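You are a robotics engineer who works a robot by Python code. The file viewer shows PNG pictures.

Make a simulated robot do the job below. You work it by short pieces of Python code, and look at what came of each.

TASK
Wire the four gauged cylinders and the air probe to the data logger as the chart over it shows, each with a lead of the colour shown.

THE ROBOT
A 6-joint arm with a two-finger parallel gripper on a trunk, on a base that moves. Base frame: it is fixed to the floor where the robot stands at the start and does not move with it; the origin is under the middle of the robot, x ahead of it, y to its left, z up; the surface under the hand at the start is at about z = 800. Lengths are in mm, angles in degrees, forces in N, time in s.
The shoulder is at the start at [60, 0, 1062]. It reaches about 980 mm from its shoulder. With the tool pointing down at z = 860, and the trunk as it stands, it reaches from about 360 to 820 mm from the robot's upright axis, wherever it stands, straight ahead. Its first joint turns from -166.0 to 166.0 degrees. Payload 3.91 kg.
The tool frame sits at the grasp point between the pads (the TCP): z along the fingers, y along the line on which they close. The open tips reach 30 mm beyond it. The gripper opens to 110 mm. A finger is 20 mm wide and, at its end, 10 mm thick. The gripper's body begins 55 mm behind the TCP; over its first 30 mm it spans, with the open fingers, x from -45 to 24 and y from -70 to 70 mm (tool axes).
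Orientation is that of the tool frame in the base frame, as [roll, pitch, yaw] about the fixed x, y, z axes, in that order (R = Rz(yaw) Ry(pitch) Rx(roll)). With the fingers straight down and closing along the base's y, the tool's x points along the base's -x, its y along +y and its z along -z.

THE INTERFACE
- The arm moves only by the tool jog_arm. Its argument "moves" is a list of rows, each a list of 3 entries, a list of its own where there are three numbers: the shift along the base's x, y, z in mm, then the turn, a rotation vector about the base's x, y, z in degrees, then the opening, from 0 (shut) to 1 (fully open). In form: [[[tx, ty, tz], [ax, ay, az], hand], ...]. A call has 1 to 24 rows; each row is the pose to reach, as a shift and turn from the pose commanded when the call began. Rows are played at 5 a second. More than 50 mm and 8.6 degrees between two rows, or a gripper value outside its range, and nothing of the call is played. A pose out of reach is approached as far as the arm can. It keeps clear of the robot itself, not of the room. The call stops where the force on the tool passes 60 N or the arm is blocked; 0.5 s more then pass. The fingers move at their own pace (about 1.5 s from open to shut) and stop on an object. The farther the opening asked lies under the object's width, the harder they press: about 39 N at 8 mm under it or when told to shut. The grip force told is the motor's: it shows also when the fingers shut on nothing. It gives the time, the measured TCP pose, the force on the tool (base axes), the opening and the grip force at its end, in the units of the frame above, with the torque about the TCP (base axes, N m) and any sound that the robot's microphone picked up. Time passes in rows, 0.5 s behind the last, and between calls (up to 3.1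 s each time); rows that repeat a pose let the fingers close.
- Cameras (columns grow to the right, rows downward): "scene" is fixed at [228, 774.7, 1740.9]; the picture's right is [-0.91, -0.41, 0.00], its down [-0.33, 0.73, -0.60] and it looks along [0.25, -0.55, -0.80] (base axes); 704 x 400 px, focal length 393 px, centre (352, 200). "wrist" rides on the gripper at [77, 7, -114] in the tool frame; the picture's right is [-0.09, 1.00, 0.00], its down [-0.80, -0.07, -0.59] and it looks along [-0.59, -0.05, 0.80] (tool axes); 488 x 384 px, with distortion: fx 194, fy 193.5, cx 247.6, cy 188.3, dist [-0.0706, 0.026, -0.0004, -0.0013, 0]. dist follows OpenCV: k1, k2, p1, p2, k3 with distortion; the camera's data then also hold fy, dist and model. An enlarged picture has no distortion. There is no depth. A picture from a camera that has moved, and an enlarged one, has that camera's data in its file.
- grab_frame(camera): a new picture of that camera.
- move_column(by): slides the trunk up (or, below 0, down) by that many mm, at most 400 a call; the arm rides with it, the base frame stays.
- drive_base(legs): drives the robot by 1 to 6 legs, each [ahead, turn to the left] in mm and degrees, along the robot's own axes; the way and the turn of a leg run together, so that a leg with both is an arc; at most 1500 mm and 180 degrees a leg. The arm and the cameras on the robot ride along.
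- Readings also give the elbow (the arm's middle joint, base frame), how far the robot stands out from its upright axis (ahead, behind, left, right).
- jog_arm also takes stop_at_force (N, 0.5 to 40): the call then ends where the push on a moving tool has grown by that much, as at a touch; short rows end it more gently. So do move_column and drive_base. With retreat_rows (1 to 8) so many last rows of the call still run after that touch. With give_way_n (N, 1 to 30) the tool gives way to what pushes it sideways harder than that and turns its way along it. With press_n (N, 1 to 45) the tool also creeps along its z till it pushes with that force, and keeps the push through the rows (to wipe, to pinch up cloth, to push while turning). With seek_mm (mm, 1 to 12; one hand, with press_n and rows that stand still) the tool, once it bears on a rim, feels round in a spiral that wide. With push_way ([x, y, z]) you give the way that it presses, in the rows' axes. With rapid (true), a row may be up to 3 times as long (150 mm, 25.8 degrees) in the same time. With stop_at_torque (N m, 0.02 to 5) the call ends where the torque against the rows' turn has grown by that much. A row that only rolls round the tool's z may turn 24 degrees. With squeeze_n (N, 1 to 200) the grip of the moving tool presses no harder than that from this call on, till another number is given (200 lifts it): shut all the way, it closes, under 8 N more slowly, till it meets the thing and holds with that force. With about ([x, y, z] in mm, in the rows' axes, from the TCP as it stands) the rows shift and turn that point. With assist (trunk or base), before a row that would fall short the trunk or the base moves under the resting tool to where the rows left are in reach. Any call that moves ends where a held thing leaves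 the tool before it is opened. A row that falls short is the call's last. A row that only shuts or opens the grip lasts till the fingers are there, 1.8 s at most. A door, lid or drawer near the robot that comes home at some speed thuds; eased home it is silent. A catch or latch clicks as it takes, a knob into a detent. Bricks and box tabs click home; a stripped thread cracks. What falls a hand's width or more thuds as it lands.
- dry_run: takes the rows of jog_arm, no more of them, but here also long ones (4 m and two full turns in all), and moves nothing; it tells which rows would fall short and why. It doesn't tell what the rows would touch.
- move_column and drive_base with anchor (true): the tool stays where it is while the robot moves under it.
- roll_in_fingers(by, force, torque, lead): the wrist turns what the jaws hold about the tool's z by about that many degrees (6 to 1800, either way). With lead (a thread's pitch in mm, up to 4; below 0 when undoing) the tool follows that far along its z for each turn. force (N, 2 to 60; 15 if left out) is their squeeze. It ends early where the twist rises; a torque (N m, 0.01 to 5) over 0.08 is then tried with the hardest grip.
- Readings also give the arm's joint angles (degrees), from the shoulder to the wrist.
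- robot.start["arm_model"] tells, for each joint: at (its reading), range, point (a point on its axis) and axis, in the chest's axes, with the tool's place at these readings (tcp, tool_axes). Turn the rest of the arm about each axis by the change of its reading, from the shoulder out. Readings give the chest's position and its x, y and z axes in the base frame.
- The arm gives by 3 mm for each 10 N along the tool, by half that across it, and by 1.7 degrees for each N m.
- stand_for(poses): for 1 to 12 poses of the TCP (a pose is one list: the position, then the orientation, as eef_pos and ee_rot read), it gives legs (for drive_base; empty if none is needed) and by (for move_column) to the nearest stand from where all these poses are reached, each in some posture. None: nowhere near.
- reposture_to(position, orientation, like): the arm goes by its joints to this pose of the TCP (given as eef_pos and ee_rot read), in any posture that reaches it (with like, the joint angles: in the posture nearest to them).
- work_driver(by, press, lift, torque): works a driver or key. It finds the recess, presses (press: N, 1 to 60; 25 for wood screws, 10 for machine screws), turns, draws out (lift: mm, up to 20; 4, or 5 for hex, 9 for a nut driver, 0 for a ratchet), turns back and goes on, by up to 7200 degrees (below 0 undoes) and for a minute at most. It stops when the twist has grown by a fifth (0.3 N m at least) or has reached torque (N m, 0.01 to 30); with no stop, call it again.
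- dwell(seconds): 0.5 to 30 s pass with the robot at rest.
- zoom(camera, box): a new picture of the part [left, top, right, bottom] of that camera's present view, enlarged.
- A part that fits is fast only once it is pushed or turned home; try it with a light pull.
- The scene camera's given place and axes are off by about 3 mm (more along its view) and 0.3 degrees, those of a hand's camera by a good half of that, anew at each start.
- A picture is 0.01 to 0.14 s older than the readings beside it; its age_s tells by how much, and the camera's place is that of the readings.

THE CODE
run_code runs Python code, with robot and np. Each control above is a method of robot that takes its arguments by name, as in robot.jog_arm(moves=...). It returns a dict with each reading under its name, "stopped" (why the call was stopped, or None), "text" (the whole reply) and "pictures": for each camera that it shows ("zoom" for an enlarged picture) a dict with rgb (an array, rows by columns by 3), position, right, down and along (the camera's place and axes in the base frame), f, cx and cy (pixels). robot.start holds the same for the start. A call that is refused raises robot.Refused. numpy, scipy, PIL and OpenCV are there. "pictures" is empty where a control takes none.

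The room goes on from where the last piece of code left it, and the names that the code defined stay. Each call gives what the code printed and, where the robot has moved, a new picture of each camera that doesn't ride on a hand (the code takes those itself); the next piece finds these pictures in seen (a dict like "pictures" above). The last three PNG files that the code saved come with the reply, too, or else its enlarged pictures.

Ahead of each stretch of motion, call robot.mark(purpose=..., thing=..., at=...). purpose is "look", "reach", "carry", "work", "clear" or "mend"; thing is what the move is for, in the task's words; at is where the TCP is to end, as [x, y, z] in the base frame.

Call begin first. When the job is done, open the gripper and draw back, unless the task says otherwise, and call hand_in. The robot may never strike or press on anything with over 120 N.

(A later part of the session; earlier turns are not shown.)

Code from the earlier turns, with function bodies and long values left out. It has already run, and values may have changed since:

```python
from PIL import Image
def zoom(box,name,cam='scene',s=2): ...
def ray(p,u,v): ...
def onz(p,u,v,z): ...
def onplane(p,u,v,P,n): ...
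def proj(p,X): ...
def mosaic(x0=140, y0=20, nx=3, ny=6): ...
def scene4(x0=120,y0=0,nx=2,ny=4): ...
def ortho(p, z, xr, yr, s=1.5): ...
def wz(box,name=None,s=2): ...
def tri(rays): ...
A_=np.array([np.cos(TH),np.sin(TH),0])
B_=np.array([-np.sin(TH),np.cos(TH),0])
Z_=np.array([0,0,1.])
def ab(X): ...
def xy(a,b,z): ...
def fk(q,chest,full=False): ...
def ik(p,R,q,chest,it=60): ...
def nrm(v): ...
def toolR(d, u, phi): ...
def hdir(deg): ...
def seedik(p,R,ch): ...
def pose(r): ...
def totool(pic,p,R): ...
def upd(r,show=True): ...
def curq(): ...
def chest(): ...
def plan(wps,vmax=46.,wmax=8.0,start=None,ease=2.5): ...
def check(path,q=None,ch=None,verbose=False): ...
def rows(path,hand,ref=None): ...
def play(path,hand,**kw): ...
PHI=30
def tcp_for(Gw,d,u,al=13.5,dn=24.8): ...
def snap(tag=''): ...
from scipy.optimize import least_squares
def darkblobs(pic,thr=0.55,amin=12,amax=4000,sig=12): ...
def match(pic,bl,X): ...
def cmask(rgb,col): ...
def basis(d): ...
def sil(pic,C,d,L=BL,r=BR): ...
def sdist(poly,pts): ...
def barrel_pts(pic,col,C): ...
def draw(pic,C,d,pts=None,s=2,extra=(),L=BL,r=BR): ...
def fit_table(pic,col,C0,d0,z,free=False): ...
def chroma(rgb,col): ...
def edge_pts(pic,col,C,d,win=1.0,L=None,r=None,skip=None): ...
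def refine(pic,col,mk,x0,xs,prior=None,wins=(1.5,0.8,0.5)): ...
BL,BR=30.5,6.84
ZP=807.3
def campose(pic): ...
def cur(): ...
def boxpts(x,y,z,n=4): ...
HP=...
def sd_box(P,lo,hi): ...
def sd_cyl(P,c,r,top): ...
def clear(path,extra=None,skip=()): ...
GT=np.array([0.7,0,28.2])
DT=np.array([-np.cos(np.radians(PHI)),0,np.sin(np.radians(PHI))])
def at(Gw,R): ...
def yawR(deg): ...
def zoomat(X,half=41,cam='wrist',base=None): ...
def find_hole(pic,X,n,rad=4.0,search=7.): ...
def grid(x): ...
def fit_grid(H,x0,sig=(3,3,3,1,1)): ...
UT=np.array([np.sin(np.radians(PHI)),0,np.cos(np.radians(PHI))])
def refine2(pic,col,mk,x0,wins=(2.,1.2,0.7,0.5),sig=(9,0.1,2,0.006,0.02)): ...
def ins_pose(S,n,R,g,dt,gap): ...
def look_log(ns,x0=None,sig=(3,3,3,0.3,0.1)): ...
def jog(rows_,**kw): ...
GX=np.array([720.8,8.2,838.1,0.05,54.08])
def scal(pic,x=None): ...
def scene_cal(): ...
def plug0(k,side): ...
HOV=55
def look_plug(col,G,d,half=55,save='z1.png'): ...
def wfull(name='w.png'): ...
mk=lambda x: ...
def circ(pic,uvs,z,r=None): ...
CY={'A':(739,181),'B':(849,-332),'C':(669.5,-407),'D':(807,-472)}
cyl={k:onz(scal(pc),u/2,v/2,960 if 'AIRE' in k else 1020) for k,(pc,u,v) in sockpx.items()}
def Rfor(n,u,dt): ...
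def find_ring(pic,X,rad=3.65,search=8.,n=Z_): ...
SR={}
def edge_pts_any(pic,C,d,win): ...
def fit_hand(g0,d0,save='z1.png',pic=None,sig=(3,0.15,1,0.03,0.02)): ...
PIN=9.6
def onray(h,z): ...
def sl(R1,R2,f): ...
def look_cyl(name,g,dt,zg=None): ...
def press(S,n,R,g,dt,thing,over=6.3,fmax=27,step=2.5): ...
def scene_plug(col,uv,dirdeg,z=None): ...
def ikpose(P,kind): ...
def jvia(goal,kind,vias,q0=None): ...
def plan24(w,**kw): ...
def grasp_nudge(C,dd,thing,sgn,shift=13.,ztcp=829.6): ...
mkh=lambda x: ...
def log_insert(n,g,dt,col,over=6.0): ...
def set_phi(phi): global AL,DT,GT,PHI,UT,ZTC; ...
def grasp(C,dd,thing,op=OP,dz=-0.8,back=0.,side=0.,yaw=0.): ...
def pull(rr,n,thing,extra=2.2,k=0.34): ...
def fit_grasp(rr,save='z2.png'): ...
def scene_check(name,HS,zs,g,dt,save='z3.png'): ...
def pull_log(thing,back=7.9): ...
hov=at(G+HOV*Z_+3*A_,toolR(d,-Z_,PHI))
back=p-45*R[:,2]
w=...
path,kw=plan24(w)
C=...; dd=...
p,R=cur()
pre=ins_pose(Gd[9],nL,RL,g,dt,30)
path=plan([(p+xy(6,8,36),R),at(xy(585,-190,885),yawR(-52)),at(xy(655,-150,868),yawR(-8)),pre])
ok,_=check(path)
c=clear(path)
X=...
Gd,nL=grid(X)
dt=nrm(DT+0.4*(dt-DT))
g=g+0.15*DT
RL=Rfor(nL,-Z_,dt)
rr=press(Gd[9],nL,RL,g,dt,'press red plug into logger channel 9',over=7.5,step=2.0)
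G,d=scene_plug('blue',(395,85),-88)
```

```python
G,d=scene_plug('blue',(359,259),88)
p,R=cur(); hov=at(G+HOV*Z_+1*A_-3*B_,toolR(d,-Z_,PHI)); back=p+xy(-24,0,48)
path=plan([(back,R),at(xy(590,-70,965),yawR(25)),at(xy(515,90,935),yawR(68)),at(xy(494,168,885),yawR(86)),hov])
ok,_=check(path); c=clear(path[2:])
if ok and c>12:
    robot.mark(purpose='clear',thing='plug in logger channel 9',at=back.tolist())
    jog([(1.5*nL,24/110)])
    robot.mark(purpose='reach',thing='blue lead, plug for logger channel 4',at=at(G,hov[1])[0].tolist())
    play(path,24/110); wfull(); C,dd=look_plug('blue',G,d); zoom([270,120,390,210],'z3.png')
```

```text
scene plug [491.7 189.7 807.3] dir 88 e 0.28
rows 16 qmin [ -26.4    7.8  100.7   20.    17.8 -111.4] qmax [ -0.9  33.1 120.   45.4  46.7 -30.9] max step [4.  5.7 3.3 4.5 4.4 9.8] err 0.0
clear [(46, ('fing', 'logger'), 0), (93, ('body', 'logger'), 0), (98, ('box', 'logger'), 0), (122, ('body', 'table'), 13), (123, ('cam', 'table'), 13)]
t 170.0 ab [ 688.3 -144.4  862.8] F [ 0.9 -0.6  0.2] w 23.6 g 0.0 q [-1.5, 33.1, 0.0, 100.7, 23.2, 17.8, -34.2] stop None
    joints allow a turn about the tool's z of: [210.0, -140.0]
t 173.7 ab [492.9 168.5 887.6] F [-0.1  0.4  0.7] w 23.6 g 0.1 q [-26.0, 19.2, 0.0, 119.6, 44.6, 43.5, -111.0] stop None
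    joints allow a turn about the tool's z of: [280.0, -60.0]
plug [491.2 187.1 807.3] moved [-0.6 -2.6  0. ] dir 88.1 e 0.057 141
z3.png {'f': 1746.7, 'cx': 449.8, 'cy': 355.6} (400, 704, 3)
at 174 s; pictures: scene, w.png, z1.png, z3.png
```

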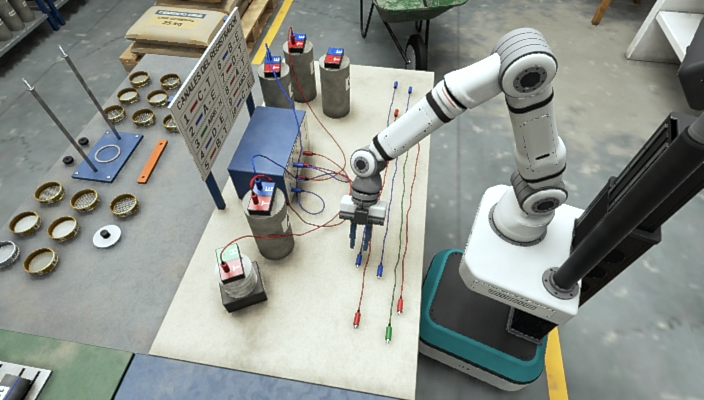

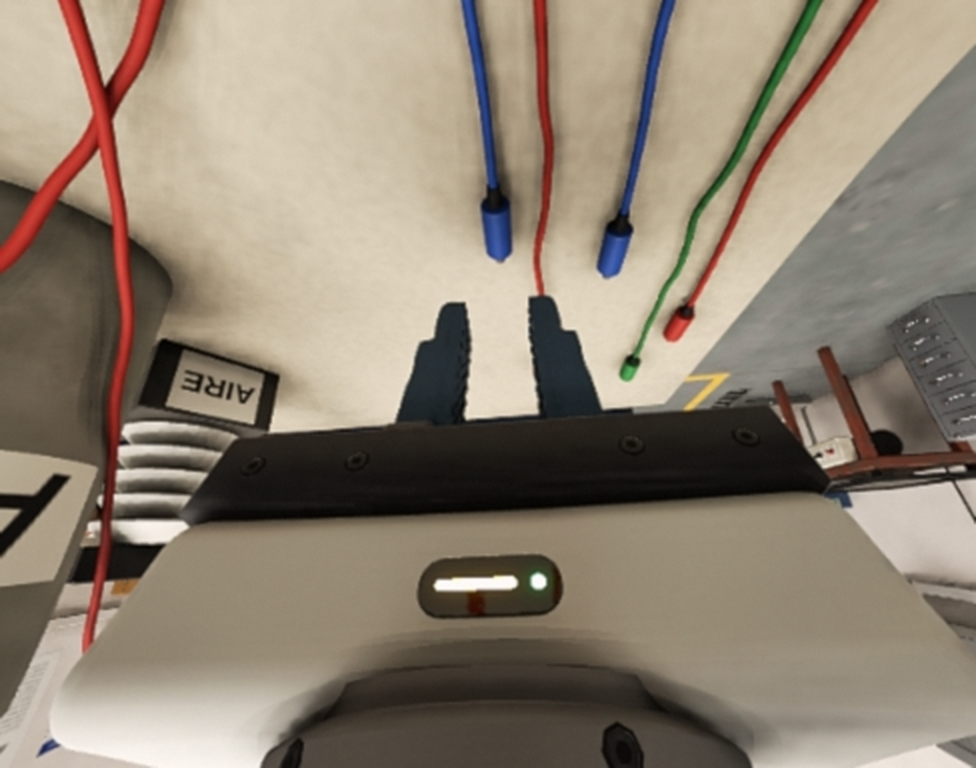

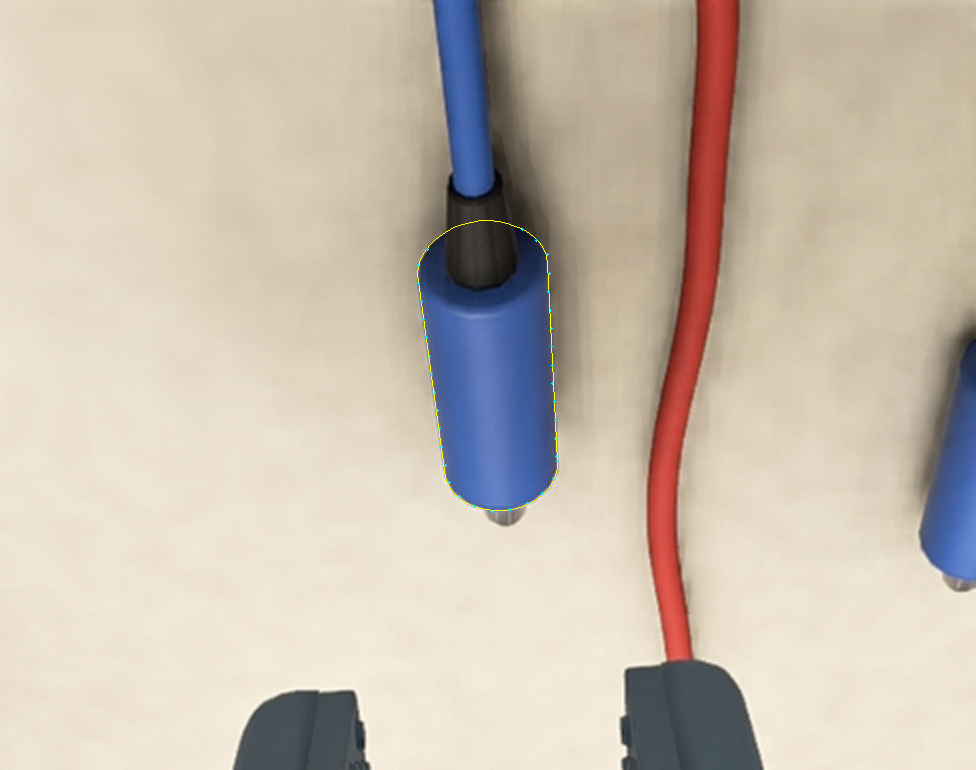

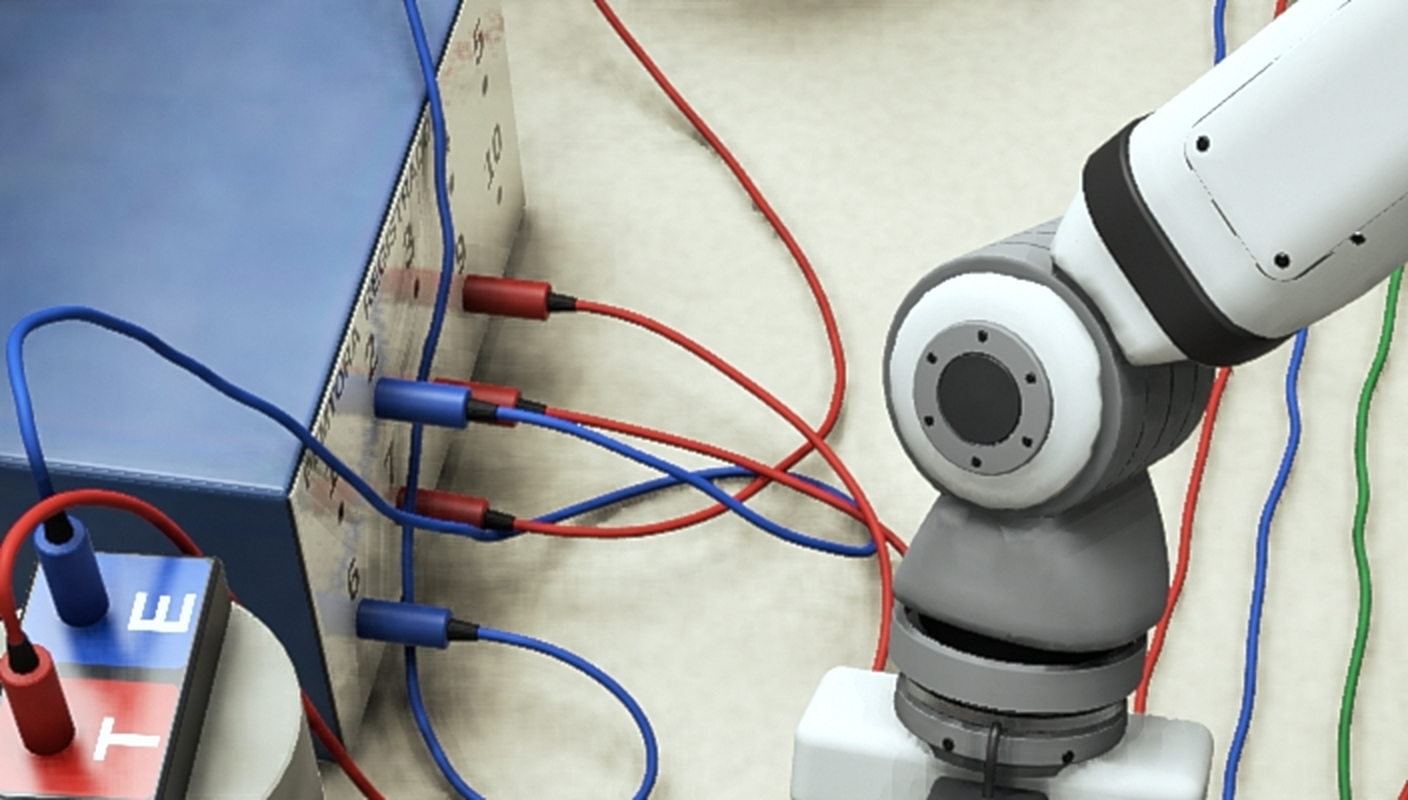

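```python
rr=grasp(C,dd,'blue lead, plug for logger channel 4',op=24/110,dz=-0.7,side=-3,back=-1)
g,dt=fit_grasp(rr); gG,dG=g,dt
p,R=cur(); Gd,nL=grid(GX); RL=Rfor(nL,-Z_,dt); pre=ins_pose(Gd[4],nL,RL,g,dt,30)
path=plan([(p+xy(6,-10,40),R),at(xy(560,90,930),yawR(50)),at(xy(625,-70,940),yawR(14)),(pre[0]+xy(-12,10,14),RL),pre])
ok,_=check(path); c=clear(path)
if ok and c>12 and (g-GT)@DT>-2.5 and 11.8<rr['width']<13.2:
    robot.mark(purpose='carry',thing='blue lead to logger channel 4',at=pre[0].tolist())
    play(path,0); wfull(); g,dt=fit_hand(g,dt,sig=(3,0.1,1,0.01,0.02)); X=look_log([4,5,10,3,1],sig=(2,3,2,0.1,0.03)); zoom([260,70,440,230],'z3.png')
```

```text
clear [(66, ('body', 'table'), 0), (66, ('cam', 'table'), 0), (98, ('box', 'table'), 0), (107, ('wrist', 'table'), 0), (141, ('body', 'A'), 0)]
t 176.1 ab [494.1 176.2 830.6] F [-0.9  0.4  4.2] w 12.1 g 38.7 q [-26.6, 25.9, 0.0, 121.1, 52.7, 38.0, -120.6] stop None
    joints allow a turn about the tool's z of: [290.0, -50.0]
grasp off [-0.   0.1  1. ]
F 4.2 h 0.3 dn -1.24
in hand: along -2.29 down 0.12 y -0.16 pitch 0.1 yaw 0.0 n 46 56
rows 16 qmin [ -26.6   11.6  103.6   17.2   22.4 -120.6] qmax [ -1.   25.9 121.1  52.7  44.6 -27.8] max step [2.9 3.9 2.5 4.7 3.5 9.3] err 0.0
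clear [(31, ('fing', 'logger'), 15), (70, ('body', 'logger'), 15), (72, ('box', 'logger'), 15), (80, ('body', 'table'), 0), (80, ('cam', 'table'), 0)]
t 179.7 ab [ 663.4 -140.3  914.8] F [-0.4  0.2  0.1] w 12.1 g 39.3 q [-1.0, 25.8, 0.0, 103.5, 19.3, 22.5, -30.6] stop None
    joints allow a turn about the tool's z of: [200.0, -140.0]
in hand: along -0.24 down 0.01 y 0.20 pitch 0.0 yaw -0.2 n 54 55
holes [4, 5, 10, 3, 1]
grid [720.3, 8.72, 837.98, 0.11, 54.08] rms 0.07
z3.png {'f': 982.5, 'cx': 357.0, 'cy': 325.0} (400, 704, 3)
at 180 s; pictures: scene, w.png, z1.png, z3.png
```

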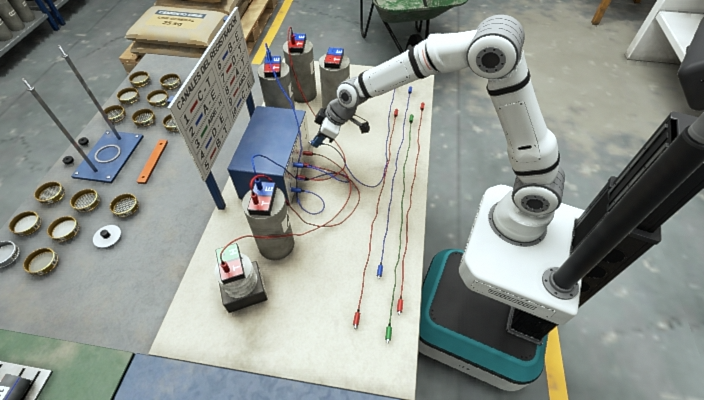

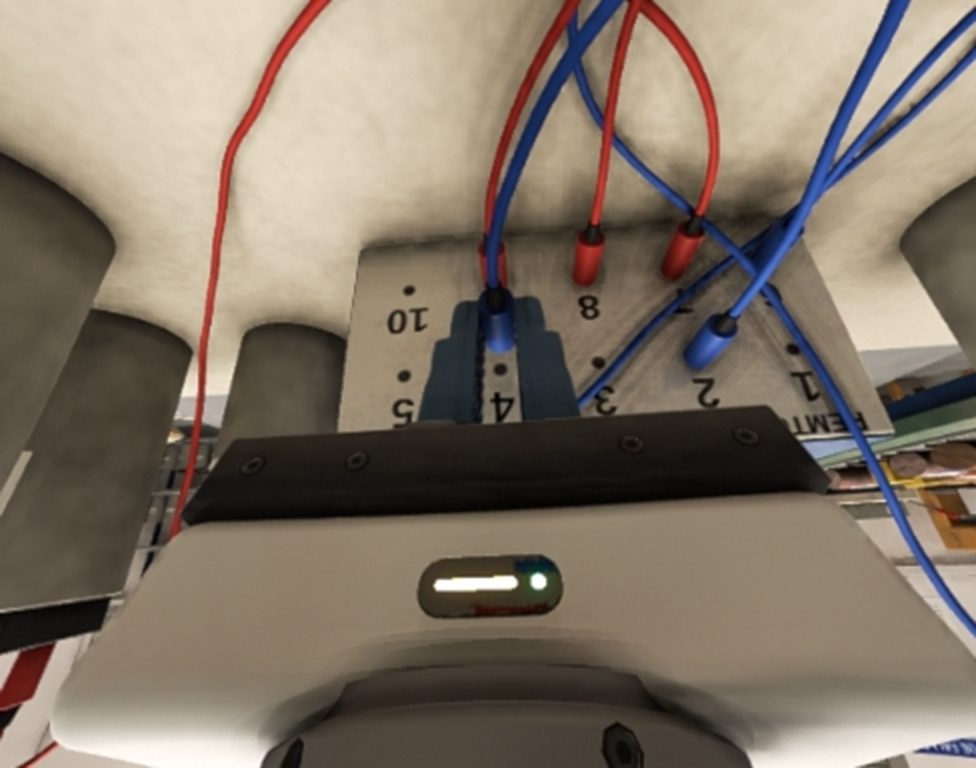

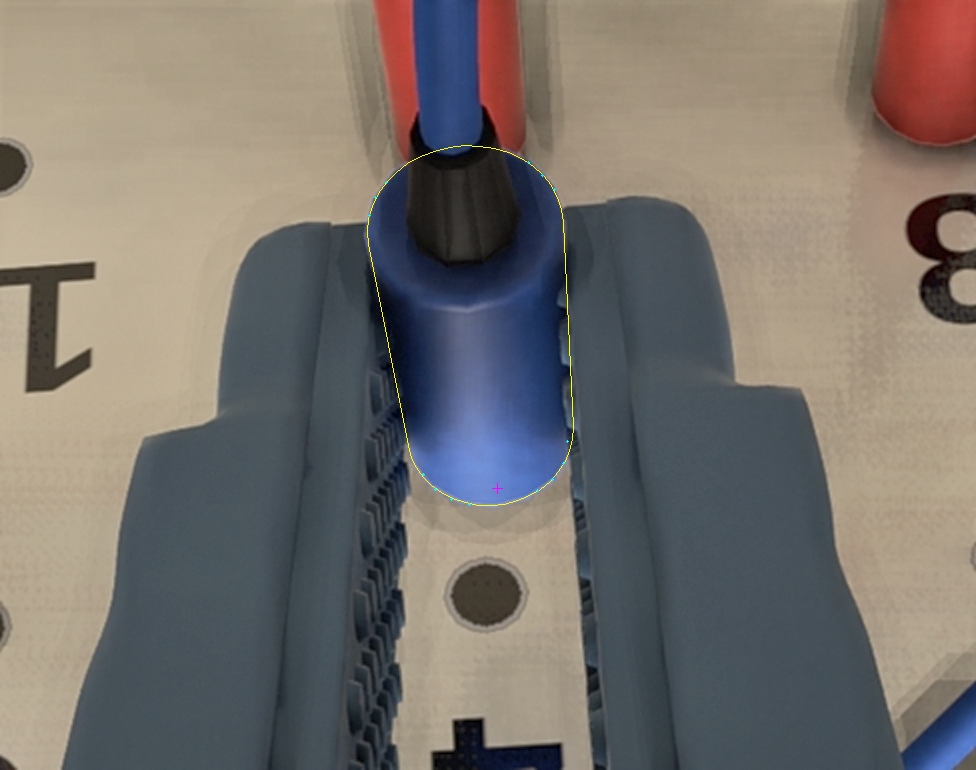

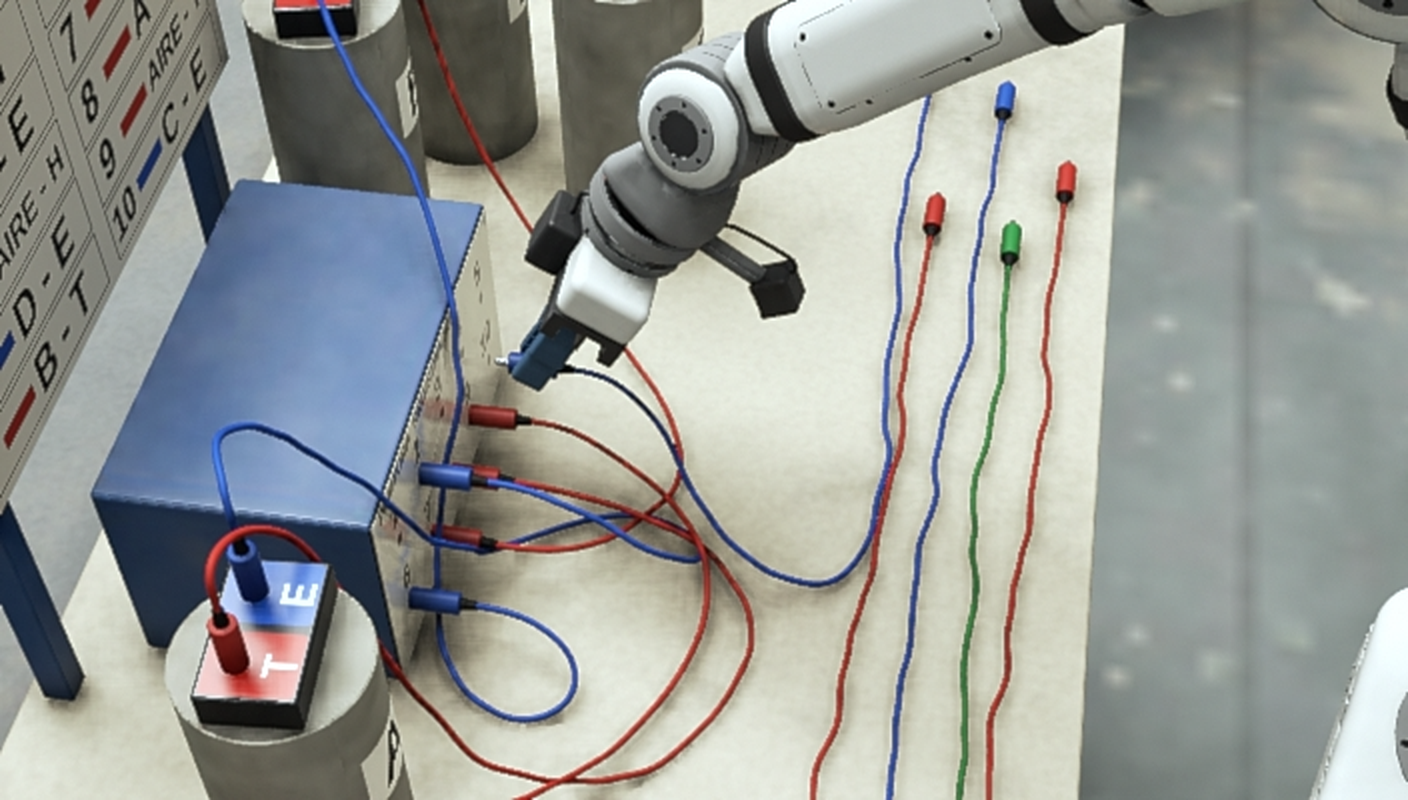

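```python
Gd,nL=grid(X); RL=Rfor(nL,-Z_,dt)
rr=press(Gd[4],nL,RL,g,dt,'press blue plug into logger channel 4',over=7.5,step=2.0)
if rr['snap'] and not rr['stopped']: r2=pull_log('the plug in logger channel 4',back=7.5)
zoom([280,125,346,163],'z2.png')
```

```text
gap 29.3 lat [ 0.  -1.9  1.1] turn [-0.1 -0.1 -0.2]
t 183.7 ab [ 694.4 -142.5  916.5] F [-18.2  -0.8   0. ] w 12.1 g 39.1 q [-1.9, 29.8, 0.0, 96.5, 14.5, 25.7, -24.9] stop None
    joints allow a turn about the tool's z of: [200.0, -140.0] | heard: snap
at [ 1.7 -0.1 -0.1] snap True k 0.32
t 184.3 ab [ 694.1 -142.4  916. ] F [-0.9 -2.1 -0.8] w 12.1 g 38.9 q [-1.9, 29.3, 0.0, 97.6, 15.4, 24.3, -25.7] stop None
    joints allow a turn about the tool's z of: [200.0, -140.0]
pull force -0.9
z2.png {'f': 4136.8, 'cx': 762.5, 'cy': 789.5} (400, 704, 3)
at 184 s; pictures: scene, z2.png
```

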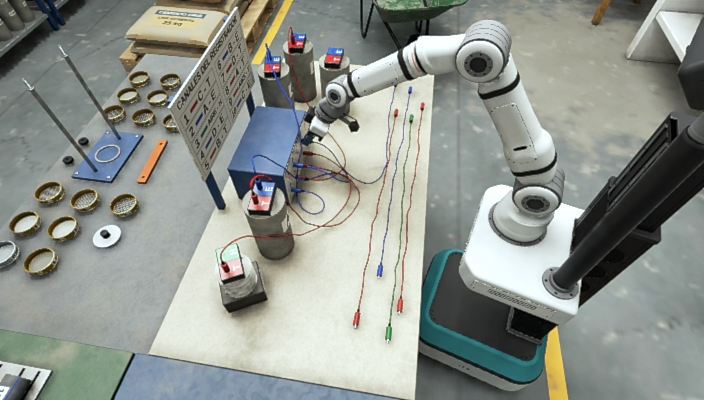

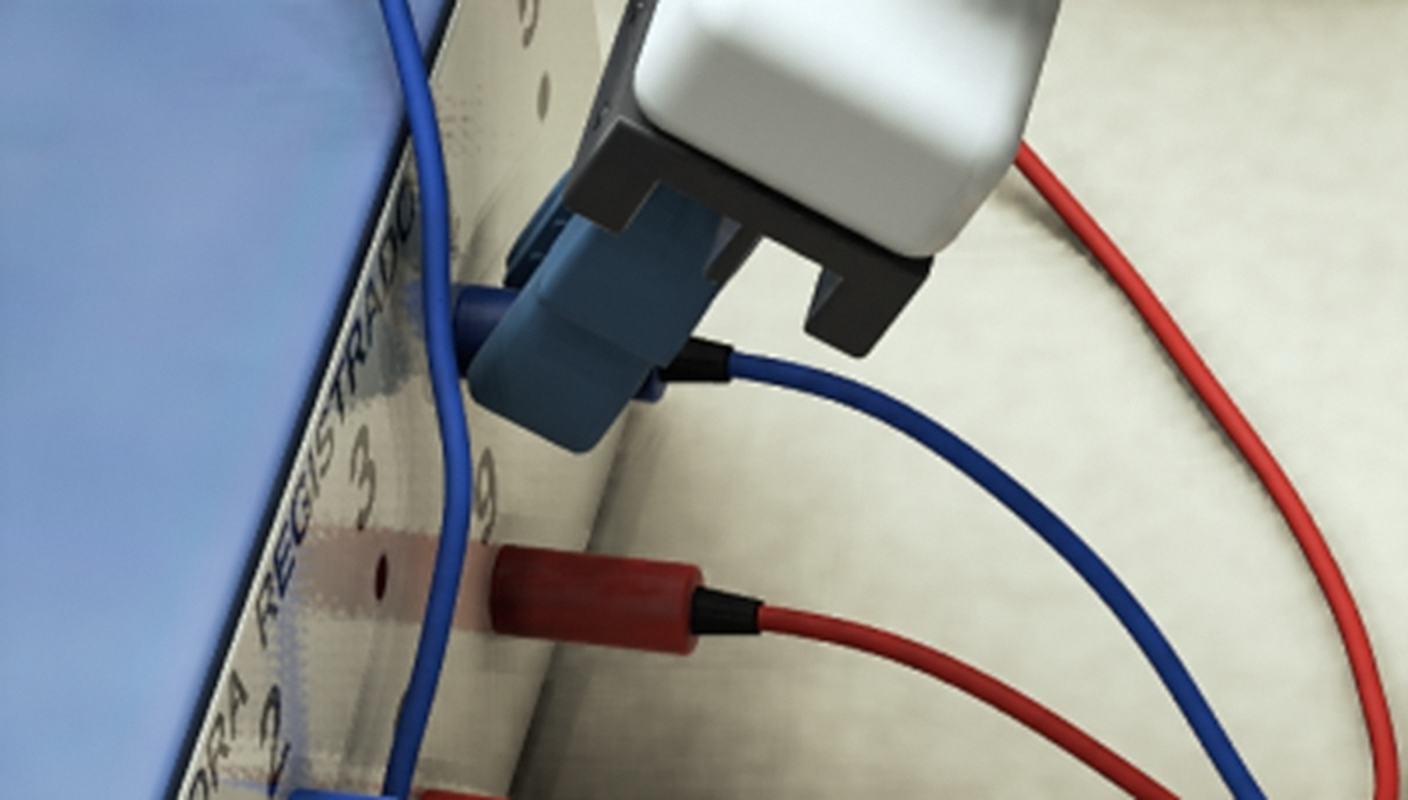

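```python
r2=jog([(-1.9*nL,0)])
def pull_log(thing,rr):
    back=0.2*(-np.array(rr['contact_force'])@nL)+5.1
    robot.mark(purpose='work',thing='light pull on '+thing,at=cur()[0].tolist())
    r2=jog([(-0.6*back*nL,0),(-back*nL,0)]); r2['pull']=float(np.array(r2['contact_force'])@nL); print('pull force %.1f'%r2['pull']); return r2
if np.array(r2['contact_force'])@nL>1:
    G,d=xy(467,-578,ZP),hdir(-89)
    p,R=cur(); hov=at(G+HOV*Z_,toolR(d,-Z_,PHI)); back=p+xy(-26,0,45)
    path=plan([(back,R),at(xy(570,-260,965),yawR(-30)),at(xy(490,-460,925),yawR(-70)),at(xy(470,-555,880),yawR(-86)),hov])
    ok,_=check(path); c=clear(path[2:])
    if ok and c>12:
        robot.mark(purpose='clear',thing='plug in logger channel 4',at=back.tolist())
        jog([((0,0,0),24/110)])
        robot.mark(purpose='reach',thing='blue lead, free plug for cylinder D socket E',at=at(G,hov[1])[0].tolist())
        play(path,24/110); wfull(); C,dd=look_plug('blue',G,d)
```

```text
t 184.6 ab [ 693.5 -142.7  915.2] F [ 4.7 -1.9  0.5] w 12.1 g 39.0 q [-1.8, 29.2, 0.0, 97.9, 15.8, 23.9, -26.1] stop None
    joints allow a turn about the tool's z of: [200.0, -140.0]
rows 16 qmin [ -2.   12.1  86.6 -33.7  23.9 -26.1] qmax [ 32.6  38.3 111.2  15.8  36.5  65.4] max step [3.2 5.1 5.3 5.5 2.5 9.4] err 0.0
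clear [(55, ('fing', 'logger'), 0), (80, ('body', 'C'), 8), (83, ('fing', 'C'), 6), (102, ('box', 'C'), 7), (114, ('wrist', 'C'), 13)]
t 186.0 ab [ 692.9 -143.   915.7] F [ 0.7 -0.5  0.3] w 24.2 g 0.0 q [-1.8, 29.1, 0.0, 97.8, 15.8, 24.0, -26.1] stop None
    mean force: [0.14, -0.02, -0.41] | joints allow a turn about the tool's z of: [200.0, -140.0]
t 189.7 ab [ 466.3 -565.7  885.2] F [-0.1 -0.4 -0.3] w 24.2 g 0.2 q [32.8, 38.6, 0.0, 86.1, -32.9, 36.5, 64.5] stop None
    joints allow a turn about the tool's z of: [100.0, -230.0]
plug [ 470.1 -585.5  807.3] moved [ 3.1 -7.5  0. ] dir -93.3 e 0.048 141
at 190 s; pictures: scene, w.png, z1.png
```

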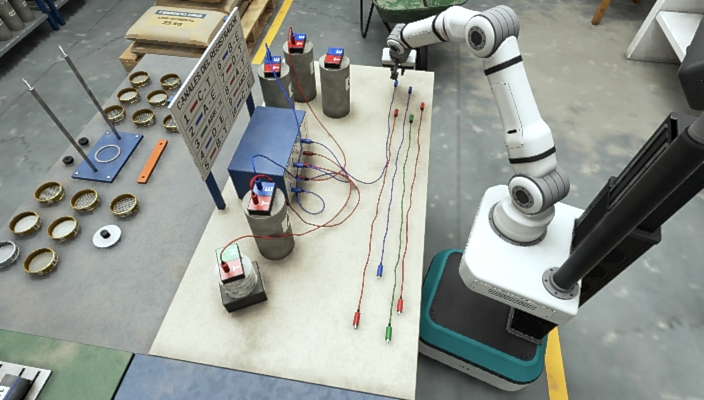

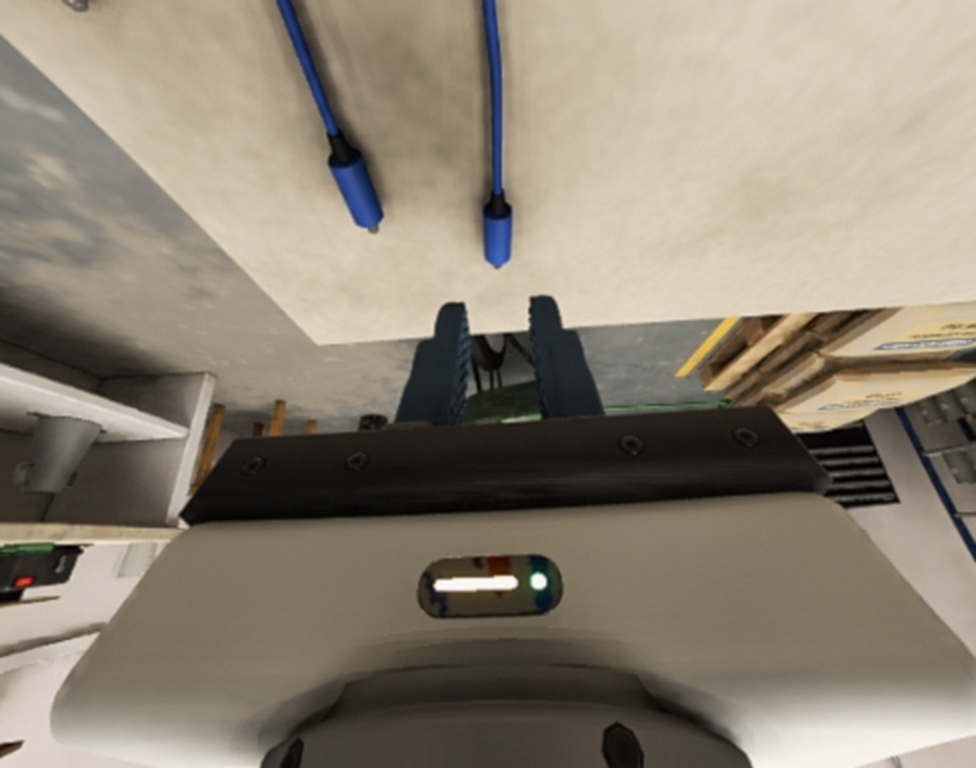

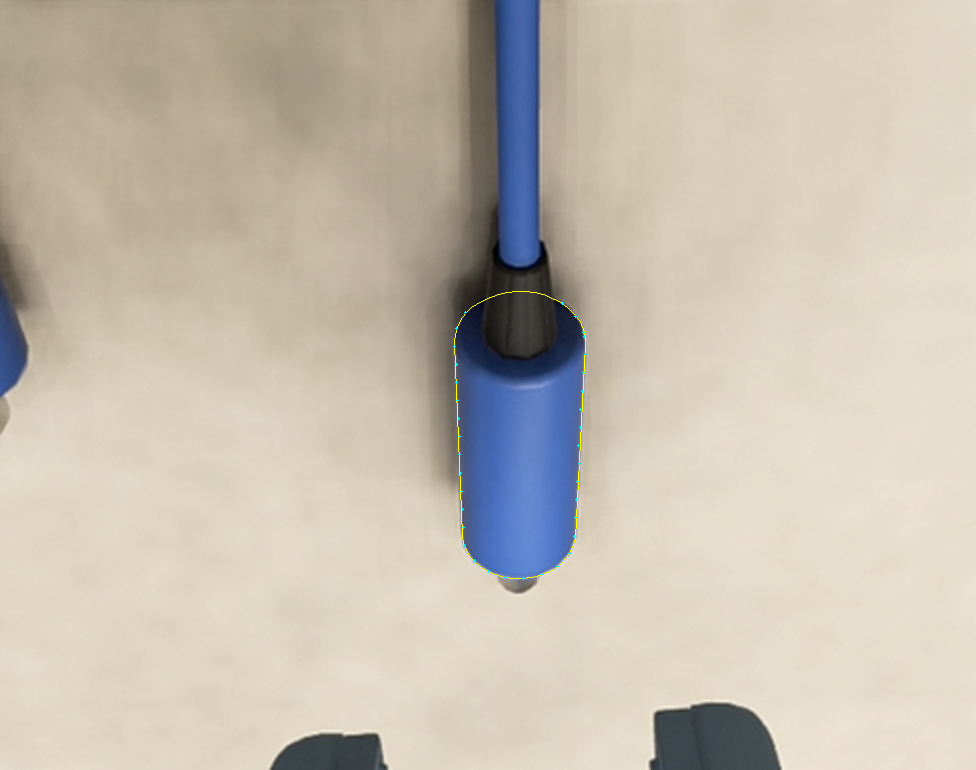

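```python
rr=grasp(C,dd,'blue lead, free plug for cylinder D socket E',op=24/110,dz=-1.0,back=0)
g,dt=fit_grasp(rr)
for k in cyl:
    if 'AIRE' not in k: cyl[k]=onray({'ray':SR[k]},1021.5)
p,R=cur(); AZ=0
Rg=Rfor(-Z_,hdir(AZ),dt); pre=ins_pose(cyl['D-E']+1*Z_+1*B_,-Z_,Rg,g,dt,26)
w=[(p+xy(3,14,45),R)]+jvia(pre,'cR',[(xy(520,-420,1020),0.22),(xy(615,-310,1115),0.5),(xy(715,-365,1140),0.78),(xy(752,-465,1120),0.97)])
path,kw=plan24(w); ok,_=check(path); c=clear(path[1:],extra=np.array([g+dt*25,g+dt*15]))
if ok and c>12 and (g-GT)@DT>-2.5 and 11.8<rr['width']<13.2:
    robot.mark(purpose='carry',thing='blue lead to cylinder D socket E',at=pre[0].tolist())
    play(path,0,**kw); wfull(); g,dt=fit_hand(g,dt,sig=(3,0.1,1,0.02,0.02)); HS=look_cyl('D-E',g,dt)
    if 'D-E' in HS: scene_check('D-E',HS,(1020,1022,1024),g,dt)
```

```text
clear [(65, ('body', 'table'), 0), (66, ('cam', 'table'), 0), (98, ('box', 'table'), 0), (100, ('wrist', 'C'), 0), (107, ('wrist', 'table'), 0)]
t 192.1 ab [ 468.7 -569.9  831.2] F [ 0.9 -0.5 -1.1] w 12.5 g 39.3 q [32.2, 43.9, 0.0, 85.9, -39.5, 34.5, 75.5] stop None
    joints allow a turn about the tool's z of: [90.0, -240.0]
grasp off [-0.   1.9  0.6]
F -1.1 h -0.4 dn -1.24
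in hand: along 0.63 down 0.30 y -0.18 pitch 0.1 yaw 0.3 n 53 55
wmax 8.0
rows 21 qmin [ 10.5  17.5  26.2 -39.5  34.5  72.6] qmax [ 32.2  60.2  90.7  47.2  53.4 127.8] max step [ 3.5  9.  12.  10.5  3.1  7.2] err 0.0
clear [(19, ('plug', 'D'), 19), (36, ('fing', 'D'), 19), (51, ('fing', 'C'), 6), (61, ('box', 'C'), 19), (64, ('body', 'C'), 4)]
t 196.8 ab [ 789.  -494.  1079.8] F [ 0.2 -0.6 -0.1] w 12.5 g 38.7 q [25.9, 59.9, 0.0, 26.5, 46.6, 51.9, 123.5] stop None
    joints allow a turn about the tool's z of: [50.0, -290.0]
in hand: along -4.09 down 0.00 y 0.68 pitch -0.7 yaw 0.7 n 21 30
D-E [ 821.3 -490.3 1021.5] r 6.27 inl 0.27 con 6 tri [ 816.  -490.7 1025.4] [3.0, 3.0]
D-T [ 815.3 -454.2 1021.5] r 3.65 inl 0 con 1 tri [ 813.  -454.5 1021.3] [2.2, 2.2]
at 197 s; pictures: scene, z2.png, w.png, z1.png
```

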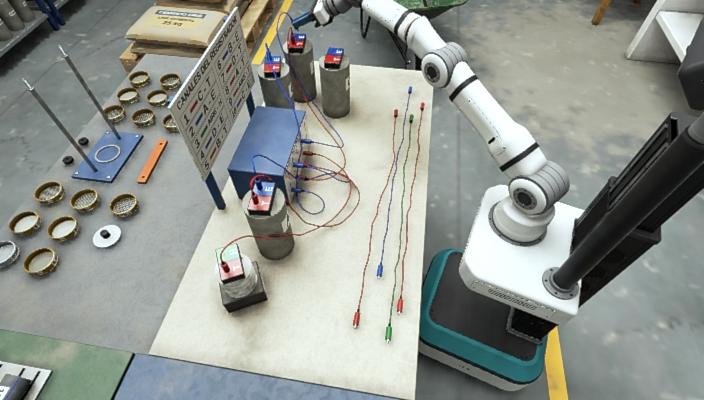

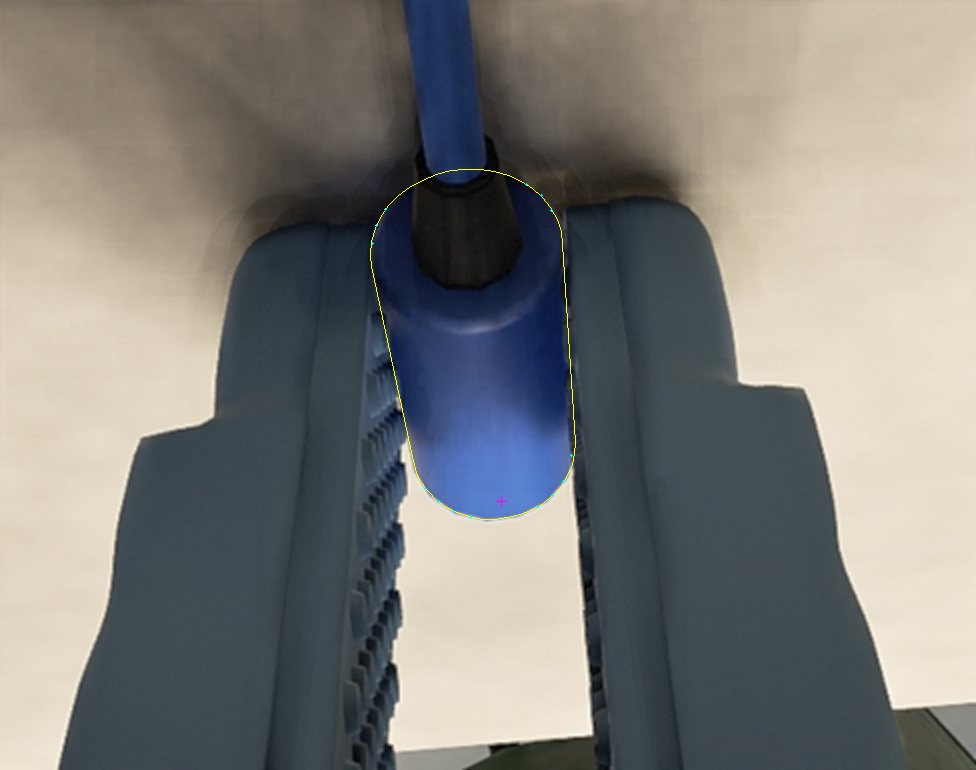

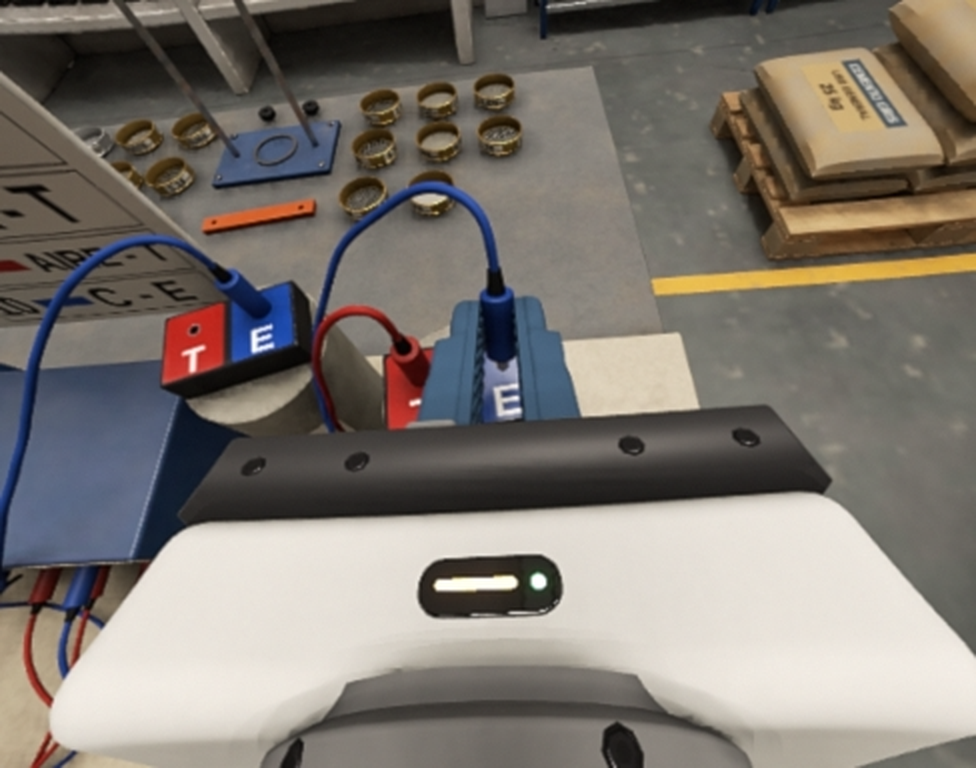

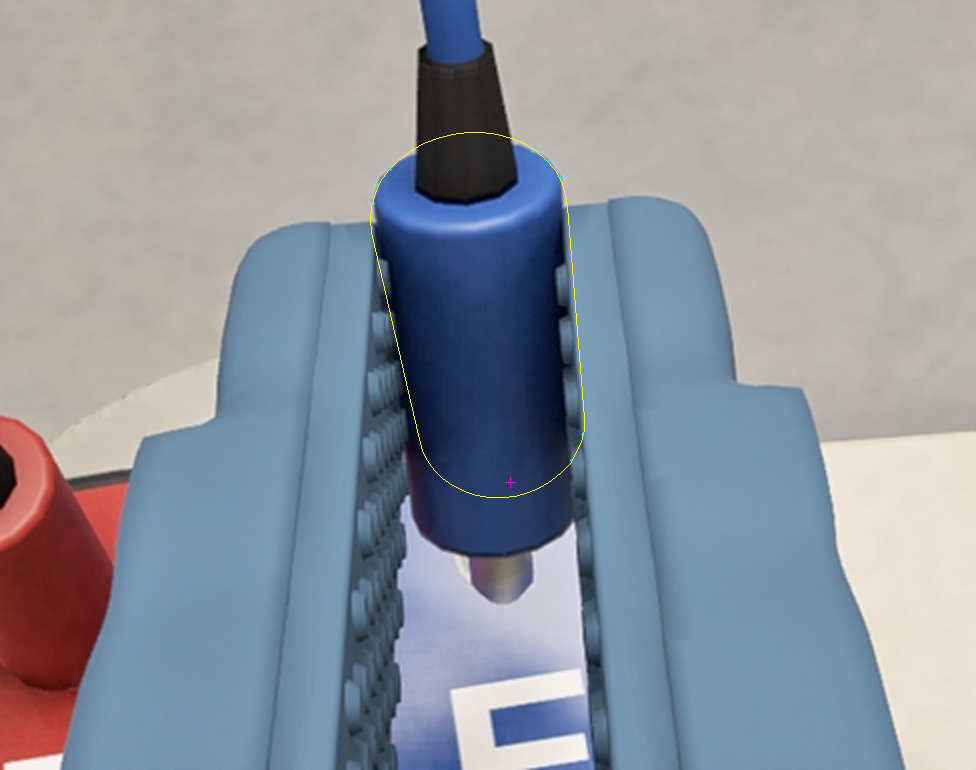

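```python
g1=GT-0.94*UT+1.43*DT; piv=GT-0.94*UT-3.8*DT
pic=wz([205,130,295,201]); T=totool(pic,*cur())
def mkp(x):
    d_=np.cos(x[3])*DT+np.sin(x[3])*UT; u_=-np.sin(x[3])*DT+np.cos(x[3])*UT
    return piv+(5.2+x[0])*d_+x[1]*u_+np.array([0,x[2],0]),nrm(d_+np.array([0,x[4],0]))
best=None
for pit in (-15,-20,-25,-30):
    x=np.array([0,0,0,np.radians(pit),0.])
    for w_ in (2.5,1.5,0.8,0.5,0.4):
        pts=edge_pts_any(T,*mkp(x),w_); ppm=T['f']/165
        def f(y):
            e=sdist(sil(T,*mkp(y)),pts)/ppm/0.15; tip=proj(T,mkp(y)[0]+mkp(y)[1]*(BL/2+7.2))[0]
            return np.r_[np.sign(e)*np.sqrt(np.log1p(e*e)),y/np.array([1.5,1.5,1,1,0.02])]
        x=least_squares(f,x,x_scale=[1,1,1,.05,.05]).x
    sc=np.sum(np.abs(sdist(sil(T,*mkp(x)),pts))<1.0); print(x[:3].round(2).tolist(),np.degrees(x[3:]),sc,len(pts))
    if best is None or sc>best[0]: best=(sc,x,pts)
sc,x,pts=best; g,dt=mkp(x)
Image.fromarray(draw(T,g,dt,pts,extra=[g+dt*(BL/2+PIN)])).save('z1.png')
p,R=cur(); Cw=p+R@g; dw=R@dt; uv=proj(scal(seen['scene']),Cw)[0]
z=scal(robot.zoom(camera='scene',box=[int(uv[0]-35),int(uv[1]-18),int(uv[0]+35),int(uv[1]+22)])['pictures']['zoom'])
Image.fromarray(draw(z,Cw,dw,extra=[Cw+dw*(BL/2+PIN),cyl['D-E'],p+R@[10,16.3,30],p+R@[-10,16.3,30],p+R@[10,-16.3,30],p+R@[-10,-16.3,30]])).save('z2.png')
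print(ab(Cw+dw*(BL/2+PIN)-cyl['D-E']))
```

```text
[-0.95, 1.05, -0.06] [-22.6  -0.5] 42 44
[-0.94, 1.06, -0.06] [-22.6  -0.5] 41 44
[-0.95, 1.05, -0.06] [-22.6  -0.5] 42 44
[-0.95, 1.05, -0.06] [-22.6  -0.4] 42 44
[-13.3   0.9  21.4]
at 197 s; pictures: z1.png, z2.png
```

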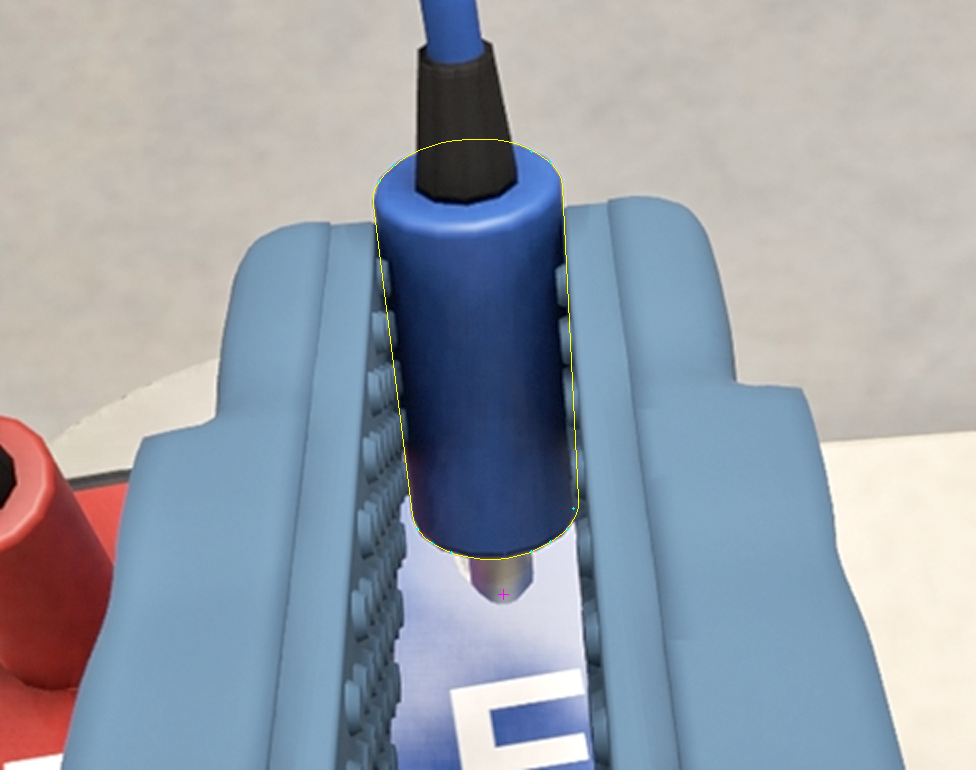

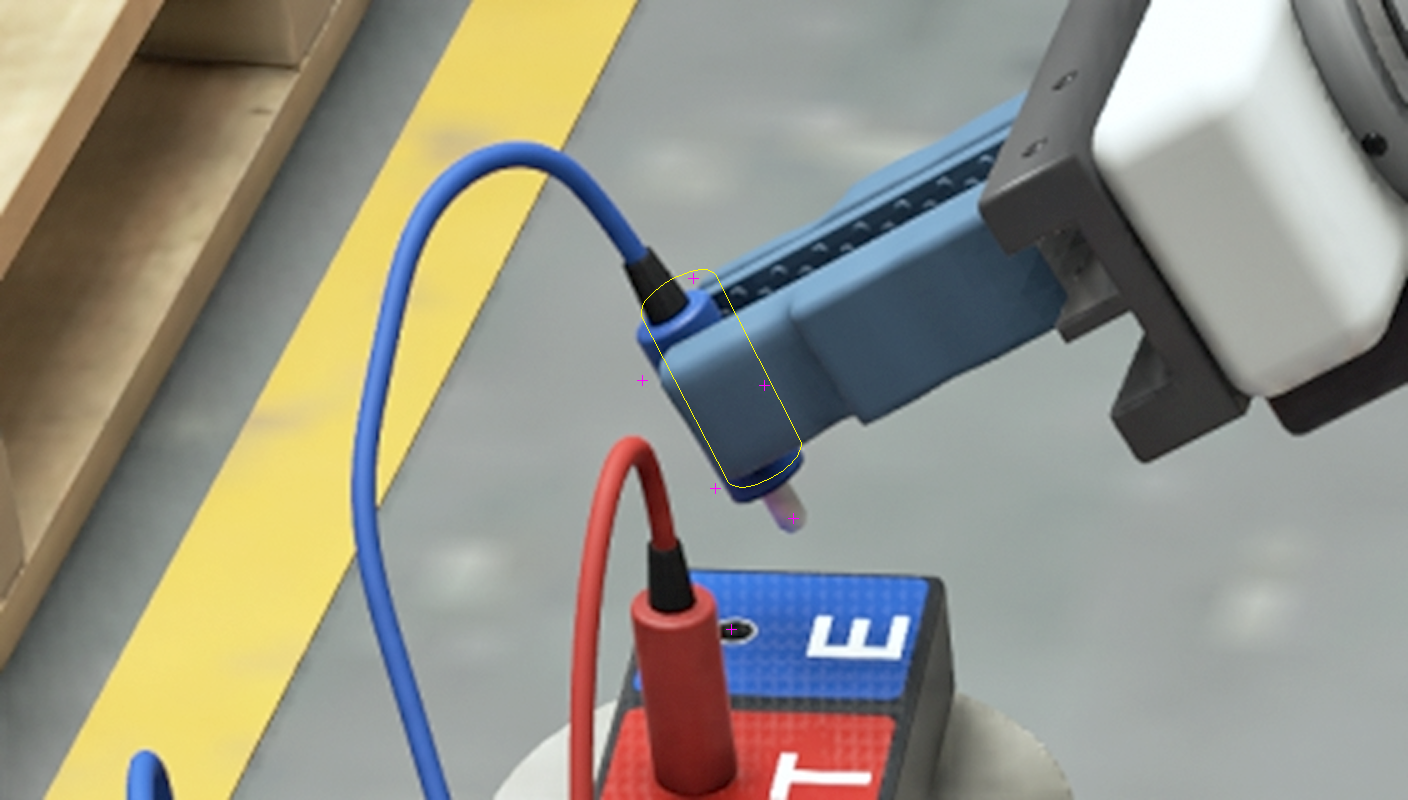

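```python
def clear2(p,R,sink=0):
    out=[]
    for nm,Hh in HP.items():
        X=Hh@R.T+p; P=np.stack([X@A_,X@B_,X[:,2]-sink*np.clip((28-Hh[:,2])/230,0,1)],1)
        D={'Ccyl':sd_cyl(P,CY['C'],50,999),'Cbox':sd_box(P,(640,-454,990),(692,-368,1022)),'Dcyl':sd_cyl(P,CY['D'],50,999),'Dbox':sd_box(P,(780,-520,990),(832,-432,1022))}
        for k,v in D.items(): out.append((round(float(v.min())),nm,k))
    return sorted(out)[:5]
for az in (0,5,10,14):
    Rg=Rfor(-Z_,hdir(az),dt); hp=ins_pose(cyl['D-E'],-Z_,Rg,g,dt,0); q,e=ik(*hp,curq(),chest()); q2,e2=ik(hp[0]+28*Z_,Rg,curq(),chest())
    print(az,q,q2[2],clear2(*hp,sink=16))
```

```text
0 [ 27.2  54.9  54.4 100.4  42.4  68.9] 52.38321494840416 [(-1, 'body', 'Cbox'), (5, 'fing', 'Dbox'), (5, 'wrist', 'Cbox'), (20, 'box', 'Ccyl'), (21, 'body', 'Ccyl')]
5 [28.3 57.9 48.3 94.8 47.8 74.2] 46.02592728129603 [(-1, 'body', 'Cbox'), (5, 'fing', 'Dbox'), (19, 'wrist', 'Cbox'), (21, 'body', 'Ccyl'), (28, 'fing', 'Dcyl')]
10 [29.3 62.  40.3 89.9 53.5 79.7] 37.362142285530986 [(5, 'fing', 'Dbox'), (7, 'body', 'Cbox'), (22, 'body', 'Ccyl'), (28, 'fing', 'Dcyl'), (33, 'wrist', 'Cbox')]
14 [29.9 66.6 31.  86.  58.2 85.1] 26.502106743232588 [(5, 'fing', 'Dbox'), (16, 'body', 'Cbox'), (26, 'body', 'Ccyl'), (28, 'fing', 'Dcyl'), (38, 'body', 'Dcyl')]
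at 197 s; pictures: none, as the robot has not moved
```

```python
AZ=12; Rg=Rfor(-Z_,hdir(AZ),dt); pre=ins_pose(cyl['D-E']+1*Z_+1*B_,-Z_,Rg,g,dt,24)
path=plan([pre],wmax=6); ok,_=check(path)
robot.mark(purpose='carry',thing='blue lead to cylinder D socket E',at=pre[0].tolist())
if ok:
    play(path,0); g,dt=fit_hand(g,dt,sig=(3,0.1,1,0.02,0.02)); HS=look_cyl('D-E',g,dt)
    if 'D-E' in HS: scene_check('D-E',HS,(1020,1022,1024),g,dt)
```

```text
rows 7 qmin [25.9 58.7 26.5 46.6 49.9 86. ] qmax [ 29.6  63.4  35.2  85.8  55.9 123.5] max step [0.8 1.6 2.8 8.8 2.2 8.7] err 0.0
t 198.5 ab [ 789.3 -500.7 1066.6] F [-0.1  0.9  0. ] w 12.5 g 39.3 q [29.6, 64.6, 0.0, 31.2, 85.0, 56.3, 87.6] stop None
    joints allow a turn about the tool's z of: [80.0, -260.0]
in hand: along -0.03 down -0.00 y 0.04 pitch -0.3 yaw -0.3 n 39 43
D-E [ 815.4 -493.5 1021.5] r 3.6 inl 1.0 con 38 tri [ 814.4 -493.7 1022.3] [0.2, 0.2]
D-T [ 808.9 -457.1 1021.5] r 3.65 inl 0 con 0 tri [ 811.3 -455.8 1019.3] [0.3, 0.3]
1020 pin-socket [-0.4 -3.2 15.6]
1022 pin-socket [ 1.4 -2.6 13.6]
1024 pin-socket [ 3.3 -2.1 11.6]
at 198 s; pictures: scene, z1.png, z3.png
```

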